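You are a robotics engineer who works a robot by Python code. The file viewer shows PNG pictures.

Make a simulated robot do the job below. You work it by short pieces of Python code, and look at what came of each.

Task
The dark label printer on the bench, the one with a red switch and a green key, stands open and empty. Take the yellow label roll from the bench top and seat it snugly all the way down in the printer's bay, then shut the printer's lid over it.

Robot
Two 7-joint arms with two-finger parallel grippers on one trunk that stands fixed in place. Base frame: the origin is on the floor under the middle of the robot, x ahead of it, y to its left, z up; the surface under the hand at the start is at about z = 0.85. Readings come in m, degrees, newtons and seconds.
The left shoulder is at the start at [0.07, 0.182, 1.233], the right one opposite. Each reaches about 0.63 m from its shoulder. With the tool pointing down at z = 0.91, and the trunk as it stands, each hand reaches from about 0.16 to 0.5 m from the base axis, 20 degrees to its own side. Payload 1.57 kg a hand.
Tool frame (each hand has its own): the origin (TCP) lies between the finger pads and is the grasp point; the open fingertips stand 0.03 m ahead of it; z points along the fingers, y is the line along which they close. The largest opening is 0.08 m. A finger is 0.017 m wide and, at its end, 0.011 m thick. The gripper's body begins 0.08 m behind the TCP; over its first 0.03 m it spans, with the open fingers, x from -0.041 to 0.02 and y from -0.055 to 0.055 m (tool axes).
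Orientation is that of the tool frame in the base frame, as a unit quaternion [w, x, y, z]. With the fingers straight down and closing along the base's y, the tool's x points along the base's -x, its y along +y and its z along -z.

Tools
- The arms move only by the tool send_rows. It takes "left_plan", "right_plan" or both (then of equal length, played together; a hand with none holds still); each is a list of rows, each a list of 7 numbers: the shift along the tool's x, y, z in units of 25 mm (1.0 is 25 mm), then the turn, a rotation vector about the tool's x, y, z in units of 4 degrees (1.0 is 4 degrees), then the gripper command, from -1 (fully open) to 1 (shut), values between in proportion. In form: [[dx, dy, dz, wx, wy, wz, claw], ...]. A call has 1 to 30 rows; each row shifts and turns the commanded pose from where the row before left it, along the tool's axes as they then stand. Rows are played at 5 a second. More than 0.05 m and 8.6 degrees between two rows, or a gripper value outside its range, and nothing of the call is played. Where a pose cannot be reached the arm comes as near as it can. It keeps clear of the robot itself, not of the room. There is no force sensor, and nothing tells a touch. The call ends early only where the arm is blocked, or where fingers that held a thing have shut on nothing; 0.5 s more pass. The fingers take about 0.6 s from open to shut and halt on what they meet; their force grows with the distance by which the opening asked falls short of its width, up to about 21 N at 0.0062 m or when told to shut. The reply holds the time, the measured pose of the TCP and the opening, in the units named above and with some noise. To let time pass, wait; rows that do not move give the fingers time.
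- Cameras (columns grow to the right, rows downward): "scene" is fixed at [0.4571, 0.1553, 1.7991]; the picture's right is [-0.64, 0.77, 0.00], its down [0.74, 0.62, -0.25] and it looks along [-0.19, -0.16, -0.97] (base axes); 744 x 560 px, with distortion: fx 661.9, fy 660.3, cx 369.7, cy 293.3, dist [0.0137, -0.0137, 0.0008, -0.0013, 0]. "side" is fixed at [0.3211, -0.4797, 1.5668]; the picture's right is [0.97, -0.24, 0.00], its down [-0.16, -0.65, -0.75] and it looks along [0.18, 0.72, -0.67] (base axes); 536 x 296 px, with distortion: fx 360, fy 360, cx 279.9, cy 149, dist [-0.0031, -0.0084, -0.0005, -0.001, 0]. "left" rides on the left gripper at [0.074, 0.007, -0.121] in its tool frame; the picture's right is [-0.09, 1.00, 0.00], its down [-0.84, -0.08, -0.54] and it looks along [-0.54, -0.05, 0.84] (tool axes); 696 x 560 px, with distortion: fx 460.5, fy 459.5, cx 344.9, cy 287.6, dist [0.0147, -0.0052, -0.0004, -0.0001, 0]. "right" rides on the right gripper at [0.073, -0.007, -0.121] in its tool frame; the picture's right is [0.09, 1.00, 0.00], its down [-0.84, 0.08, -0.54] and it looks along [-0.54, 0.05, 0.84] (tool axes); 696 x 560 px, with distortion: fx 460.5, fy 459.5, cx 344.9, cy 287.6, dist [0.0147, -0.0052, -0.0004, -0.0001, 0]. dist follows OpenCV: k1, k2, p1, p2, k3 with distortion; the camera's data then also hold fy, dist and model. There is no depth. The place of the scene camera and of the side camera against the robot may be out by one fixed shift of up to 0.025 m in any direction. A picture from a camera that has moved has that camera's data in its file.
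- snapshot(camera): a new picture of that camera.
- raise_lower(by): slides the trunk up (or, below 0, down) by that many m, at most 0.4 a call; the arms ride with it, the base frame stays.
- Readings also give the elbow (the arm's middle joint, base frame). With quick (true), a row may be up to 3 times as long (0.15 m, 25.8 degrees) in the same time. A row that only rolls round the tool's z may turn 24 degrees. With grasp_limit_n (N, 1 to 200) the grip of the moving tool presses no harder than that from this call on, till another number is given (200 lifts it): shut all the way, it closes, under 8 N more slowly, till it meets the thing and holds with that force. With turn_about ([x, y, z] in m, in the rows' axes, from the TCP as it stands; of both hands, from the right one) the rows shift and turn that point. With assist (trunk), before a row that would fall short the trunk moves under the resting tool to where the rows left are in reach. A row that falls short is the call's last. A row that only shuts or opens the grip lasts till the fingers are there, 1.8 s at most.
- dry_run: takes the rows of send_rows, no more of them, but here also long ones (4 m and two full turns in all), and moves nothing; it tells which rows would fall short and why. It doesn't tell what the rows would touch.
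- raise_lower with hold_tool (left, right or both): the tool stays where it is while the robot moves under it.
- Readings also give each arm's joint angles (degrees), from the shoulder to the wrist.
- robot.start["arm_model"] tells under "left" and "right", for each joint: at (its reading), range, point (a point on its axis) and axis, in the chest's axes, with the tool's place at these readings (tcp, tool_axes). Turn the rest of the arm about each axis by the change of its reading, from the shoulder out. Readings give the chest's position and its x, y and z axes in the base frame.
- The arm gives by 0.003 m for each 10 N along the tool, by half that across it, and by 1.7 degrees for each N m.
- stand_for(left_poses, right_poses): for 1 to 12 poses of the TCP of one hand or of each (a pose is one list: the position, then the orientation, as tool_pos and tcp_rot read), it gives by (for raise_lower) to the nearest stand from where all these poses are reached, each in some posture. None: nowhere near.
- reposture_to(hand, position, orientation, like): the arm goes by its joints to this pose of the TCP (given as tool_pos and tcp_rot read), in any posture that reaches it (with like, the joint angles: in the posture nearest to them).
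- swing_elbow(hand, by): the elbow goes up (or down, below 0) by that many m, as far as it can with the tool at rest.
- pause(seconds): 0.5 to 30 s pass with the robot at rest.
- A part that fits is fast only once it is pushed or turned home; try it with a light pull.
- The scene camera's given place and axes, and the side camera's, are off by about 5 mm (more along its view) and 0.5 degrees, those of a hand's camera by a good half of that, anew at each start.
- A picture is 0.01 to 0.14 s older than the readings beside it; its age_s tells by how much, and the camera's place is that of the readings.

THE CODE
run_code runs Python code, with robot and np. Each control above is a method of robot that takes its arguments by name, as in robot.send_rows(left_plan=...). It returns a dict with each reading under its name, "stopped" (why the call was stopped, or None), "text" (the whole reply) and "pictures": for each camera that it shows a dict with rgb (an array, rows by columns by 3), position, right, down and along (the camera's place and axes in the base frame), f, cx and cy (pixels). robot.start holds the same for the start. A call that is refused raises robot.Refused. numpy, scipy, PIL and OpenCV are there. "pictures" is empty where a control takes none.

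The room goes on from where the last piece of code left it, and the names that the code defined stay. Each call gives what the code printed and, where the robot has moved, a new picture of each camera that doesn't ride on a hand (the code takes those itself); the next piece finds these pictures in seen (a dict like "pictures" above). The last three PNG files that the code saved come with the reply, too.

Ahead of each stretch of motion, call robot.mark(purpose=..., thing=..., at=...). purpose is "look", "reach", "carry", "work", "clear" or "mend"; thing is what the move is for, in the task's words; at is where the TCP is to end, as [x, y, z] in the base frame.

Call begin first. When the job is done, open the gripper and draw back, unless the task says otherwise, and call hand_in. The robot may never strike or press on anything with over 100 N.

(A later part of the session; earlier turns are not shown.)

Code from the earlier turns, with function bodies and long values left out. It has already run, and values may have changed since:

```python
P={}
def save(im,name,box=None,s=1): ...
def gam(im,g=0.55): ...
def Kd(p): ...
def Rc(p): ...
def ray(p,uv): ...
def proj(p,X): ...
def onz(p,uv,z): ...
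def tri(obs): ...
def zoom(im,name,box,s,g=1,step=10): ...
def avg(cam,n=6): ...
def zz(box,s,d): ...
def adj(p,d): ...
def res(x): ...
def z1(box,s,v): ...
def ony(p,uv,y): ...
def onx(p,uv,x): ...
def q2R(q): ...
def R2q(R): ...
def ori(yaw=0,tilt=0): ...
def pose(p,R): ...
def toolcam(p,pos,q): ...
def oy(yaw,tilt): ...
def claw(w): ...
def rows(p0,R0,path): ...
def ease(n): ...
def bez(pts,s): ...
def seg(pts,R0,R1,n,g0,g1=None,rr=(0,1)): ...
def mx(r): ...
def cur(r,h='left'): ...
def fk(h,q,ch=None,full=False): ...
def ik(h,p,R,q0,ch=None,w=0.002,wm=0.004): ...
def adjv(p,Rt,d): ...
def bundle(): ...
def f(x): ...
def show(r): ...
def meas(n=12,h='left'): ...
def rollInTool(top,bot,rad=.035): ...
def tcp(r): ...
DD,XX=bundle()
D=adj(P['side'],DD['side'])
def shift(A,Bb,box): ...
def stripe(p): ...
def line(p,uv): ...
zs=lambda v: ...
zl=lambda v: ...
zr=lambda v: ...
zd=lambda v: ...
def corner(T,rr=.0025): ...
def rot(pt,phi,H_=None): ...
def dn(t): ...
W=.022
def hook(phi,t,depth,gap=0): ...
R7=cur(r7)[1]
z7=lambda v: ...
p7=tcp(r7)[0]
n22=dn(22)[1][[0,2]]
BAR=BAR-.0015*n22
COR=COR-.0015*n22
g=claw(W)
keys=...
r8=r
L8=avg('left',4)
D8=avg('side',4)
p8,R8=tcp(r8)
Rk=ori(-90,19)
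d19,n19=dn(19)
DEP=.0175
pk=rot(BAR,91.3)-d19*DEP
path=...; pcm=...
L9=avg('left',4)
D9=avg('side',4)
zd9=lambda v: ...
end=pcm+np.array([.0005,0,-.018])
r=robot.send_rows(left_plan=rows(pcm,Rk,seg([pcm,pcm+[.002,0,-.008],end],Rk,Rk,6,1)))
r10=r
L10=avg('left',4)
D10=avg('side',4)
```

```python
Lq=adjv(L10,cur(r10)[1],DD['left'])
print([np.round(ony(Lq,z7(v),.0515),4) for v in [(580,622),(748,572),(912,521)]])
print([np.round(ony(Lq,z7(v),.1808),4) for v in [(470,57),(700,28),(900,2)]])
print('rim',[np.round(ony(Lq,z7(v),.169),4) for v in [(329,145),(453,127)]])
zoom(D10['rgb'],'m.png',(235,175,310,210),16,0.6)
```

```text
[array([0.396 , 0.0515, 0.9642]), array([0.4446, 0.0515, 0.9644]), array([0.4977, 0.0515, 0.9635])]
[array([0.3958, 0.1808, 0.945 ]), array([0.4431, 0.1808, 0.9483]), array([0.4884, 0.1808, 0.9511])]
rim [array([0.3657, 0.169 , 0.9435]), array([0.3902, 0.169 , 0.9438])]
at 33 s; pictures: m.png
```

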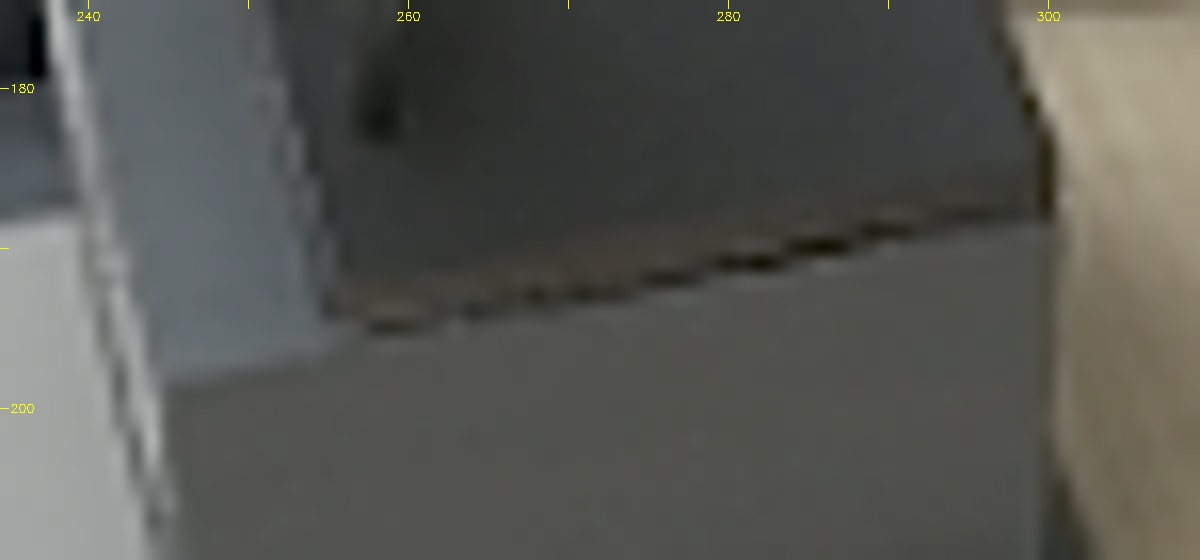

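```python
fin=np.array([.33,.20,1.11])
robot.mark(purpose='clear',thing="printer's lid",at=[float(v) for v in fin])
g=claw(.02)
path=[(end+[-.001,0,.002],Rk,g),(end+[-.001,0,.003],Rk,g),(end+[-.001,0,.004],Rk,g)]+seg([end+[-.001,0,.004],end-d19*.09,fin],Rk,Rk,10,g,-1)
rw=rows(end,Rk,path); t=robot.dry_run(left_plan=rw)['text']; print(t)
if 'every row' in t:
    r=robot.send_rows(left_plan=rw); show(r); r11=r
    L11=avg('left',4); zoom(L11['rgb'],'l.png',(0,0,696,560),1.8,0.7,step=20)
    D11=avg('side',4); zoom(D11['rgb'],'m.png',(190,135,320,245),8,0.6)
    S11=avg('scene',4); save(np.hstack([gam(P['scene']['rgb'],.7)[290:550,240:490],gam(S11['rgb'],.7)[290:550,240:490]]),'n.png',s=2.8)
```

```text
every row is in reach
None [0.3296, 0.2001, 1.1095] [0.118, 0.699, 0.696, 0.116] 0.0788 [107.8, 68.1, -84.7, 134.5, 92.5, -93.0, -23.7] [0.0021, 0.0002, 1.2301]
at 36 s; pictures: scene, side, l.png, m.png, n.png
```

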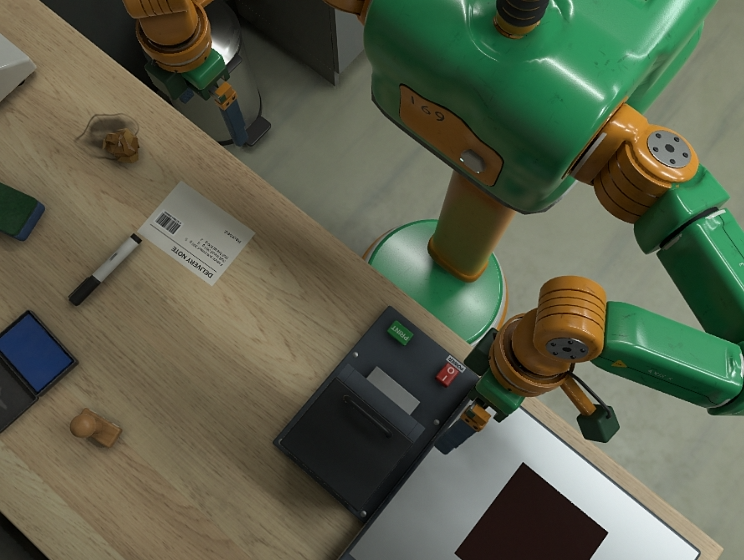

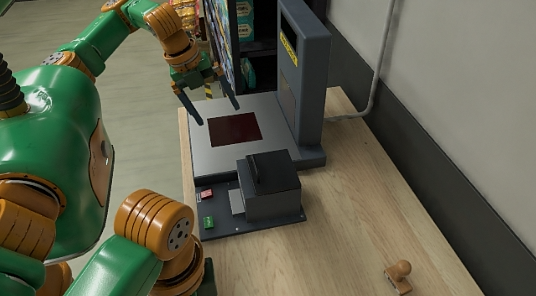

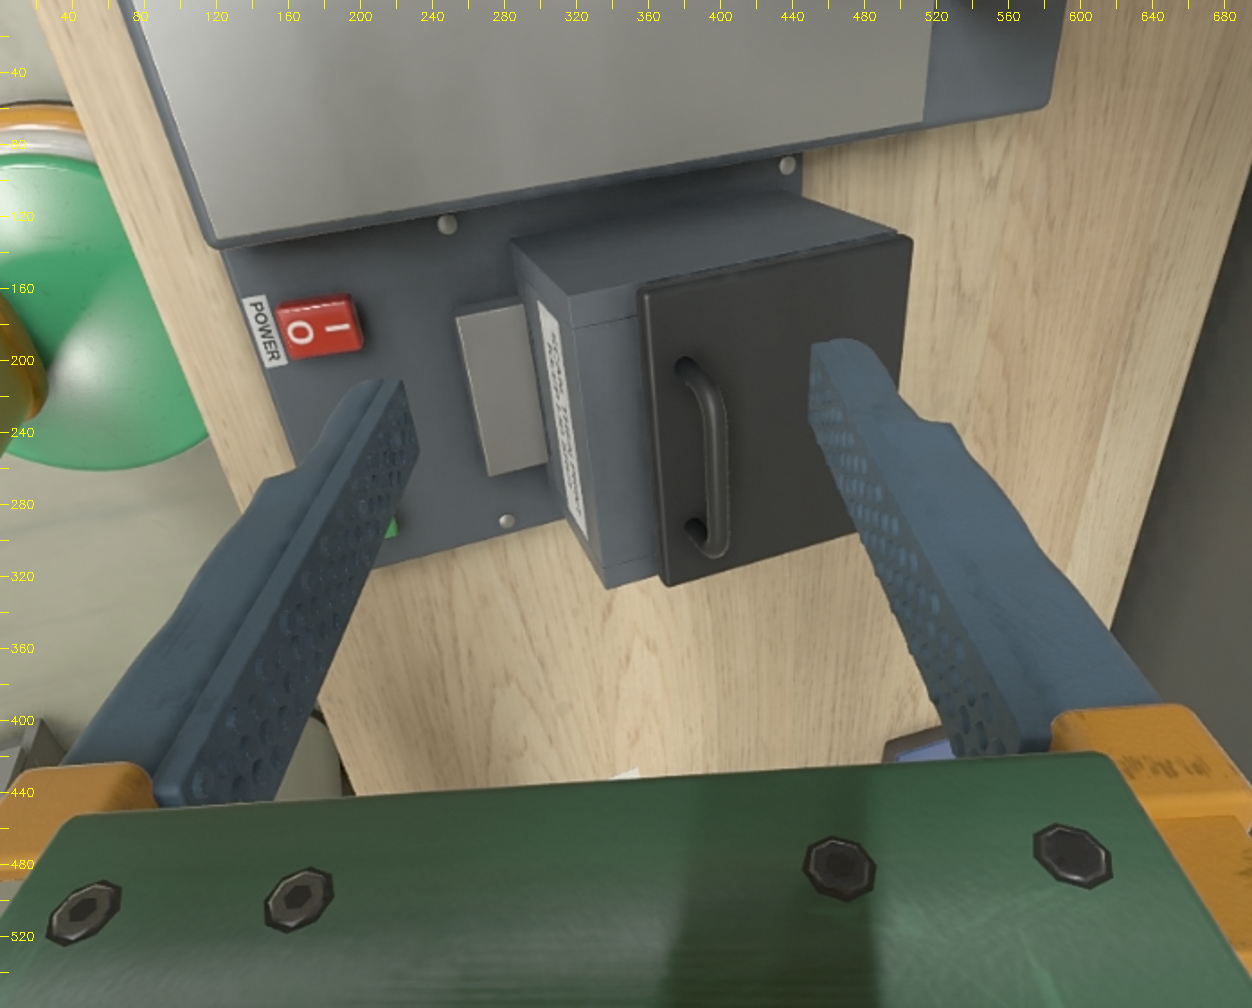

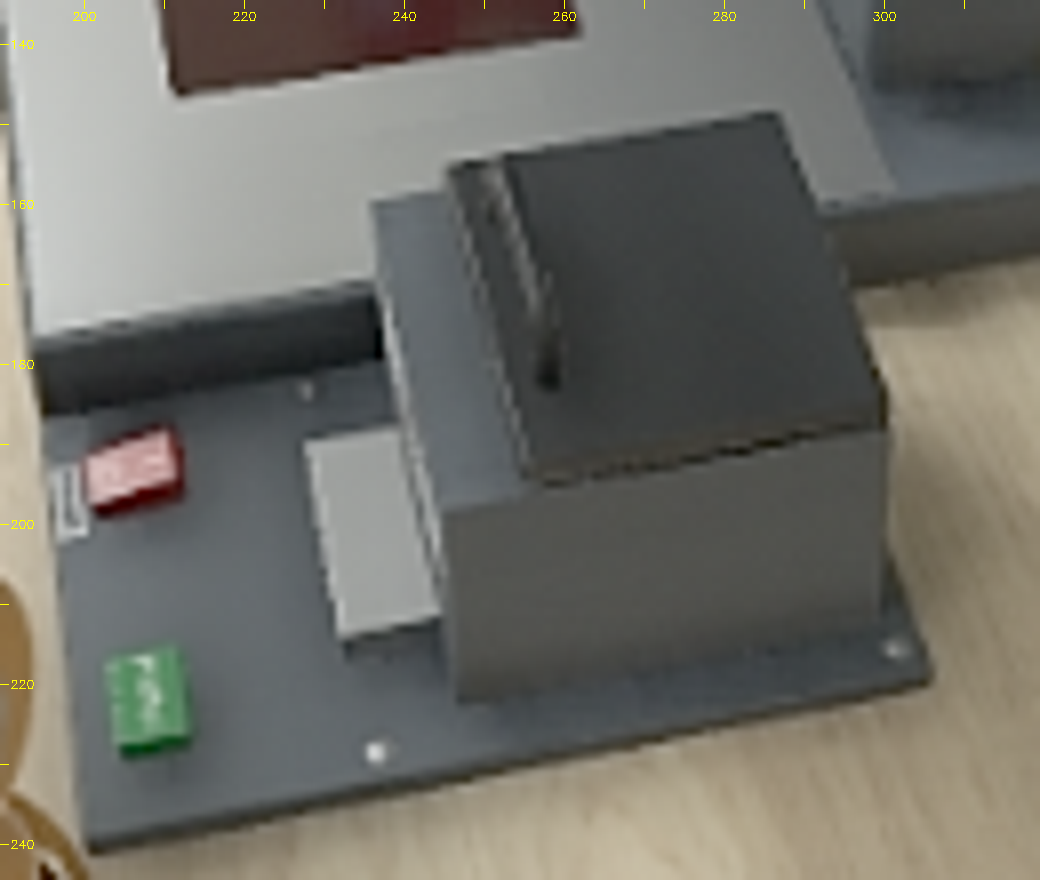

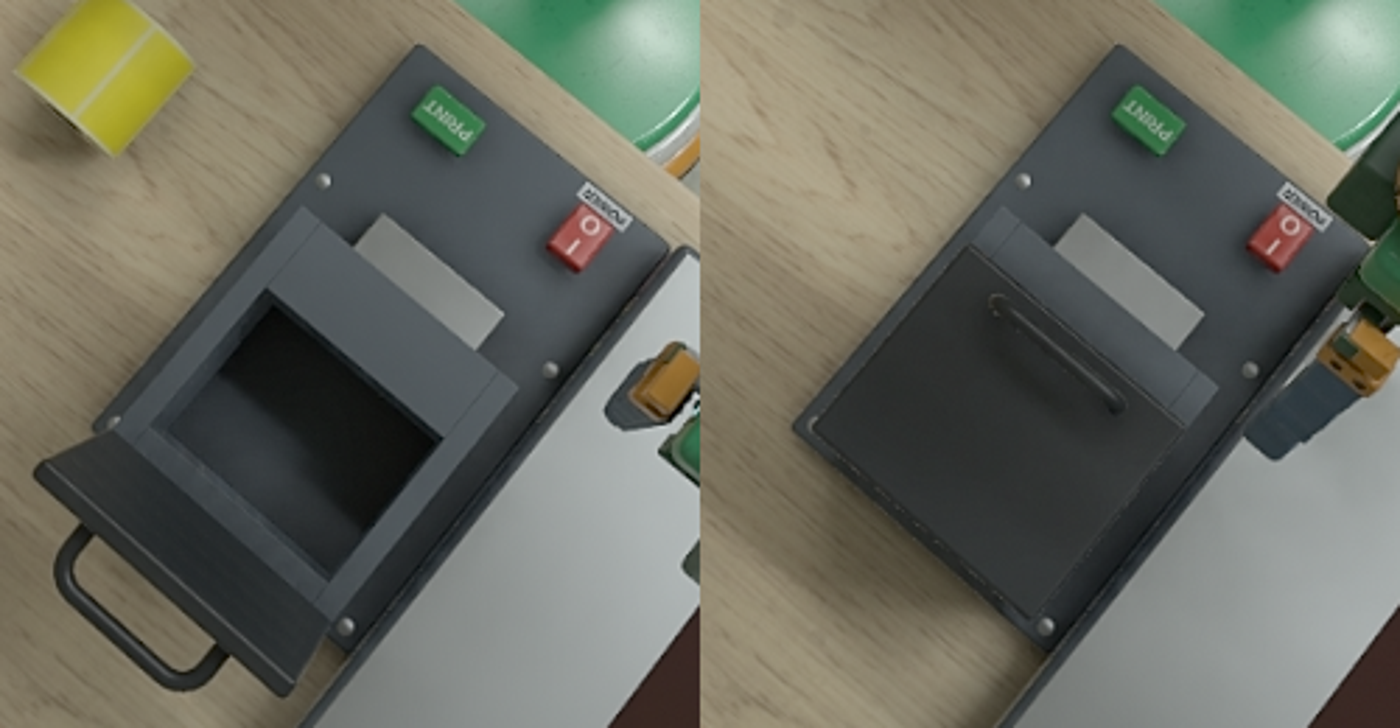

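Request:
hand_in()

```text
Handed in.
```

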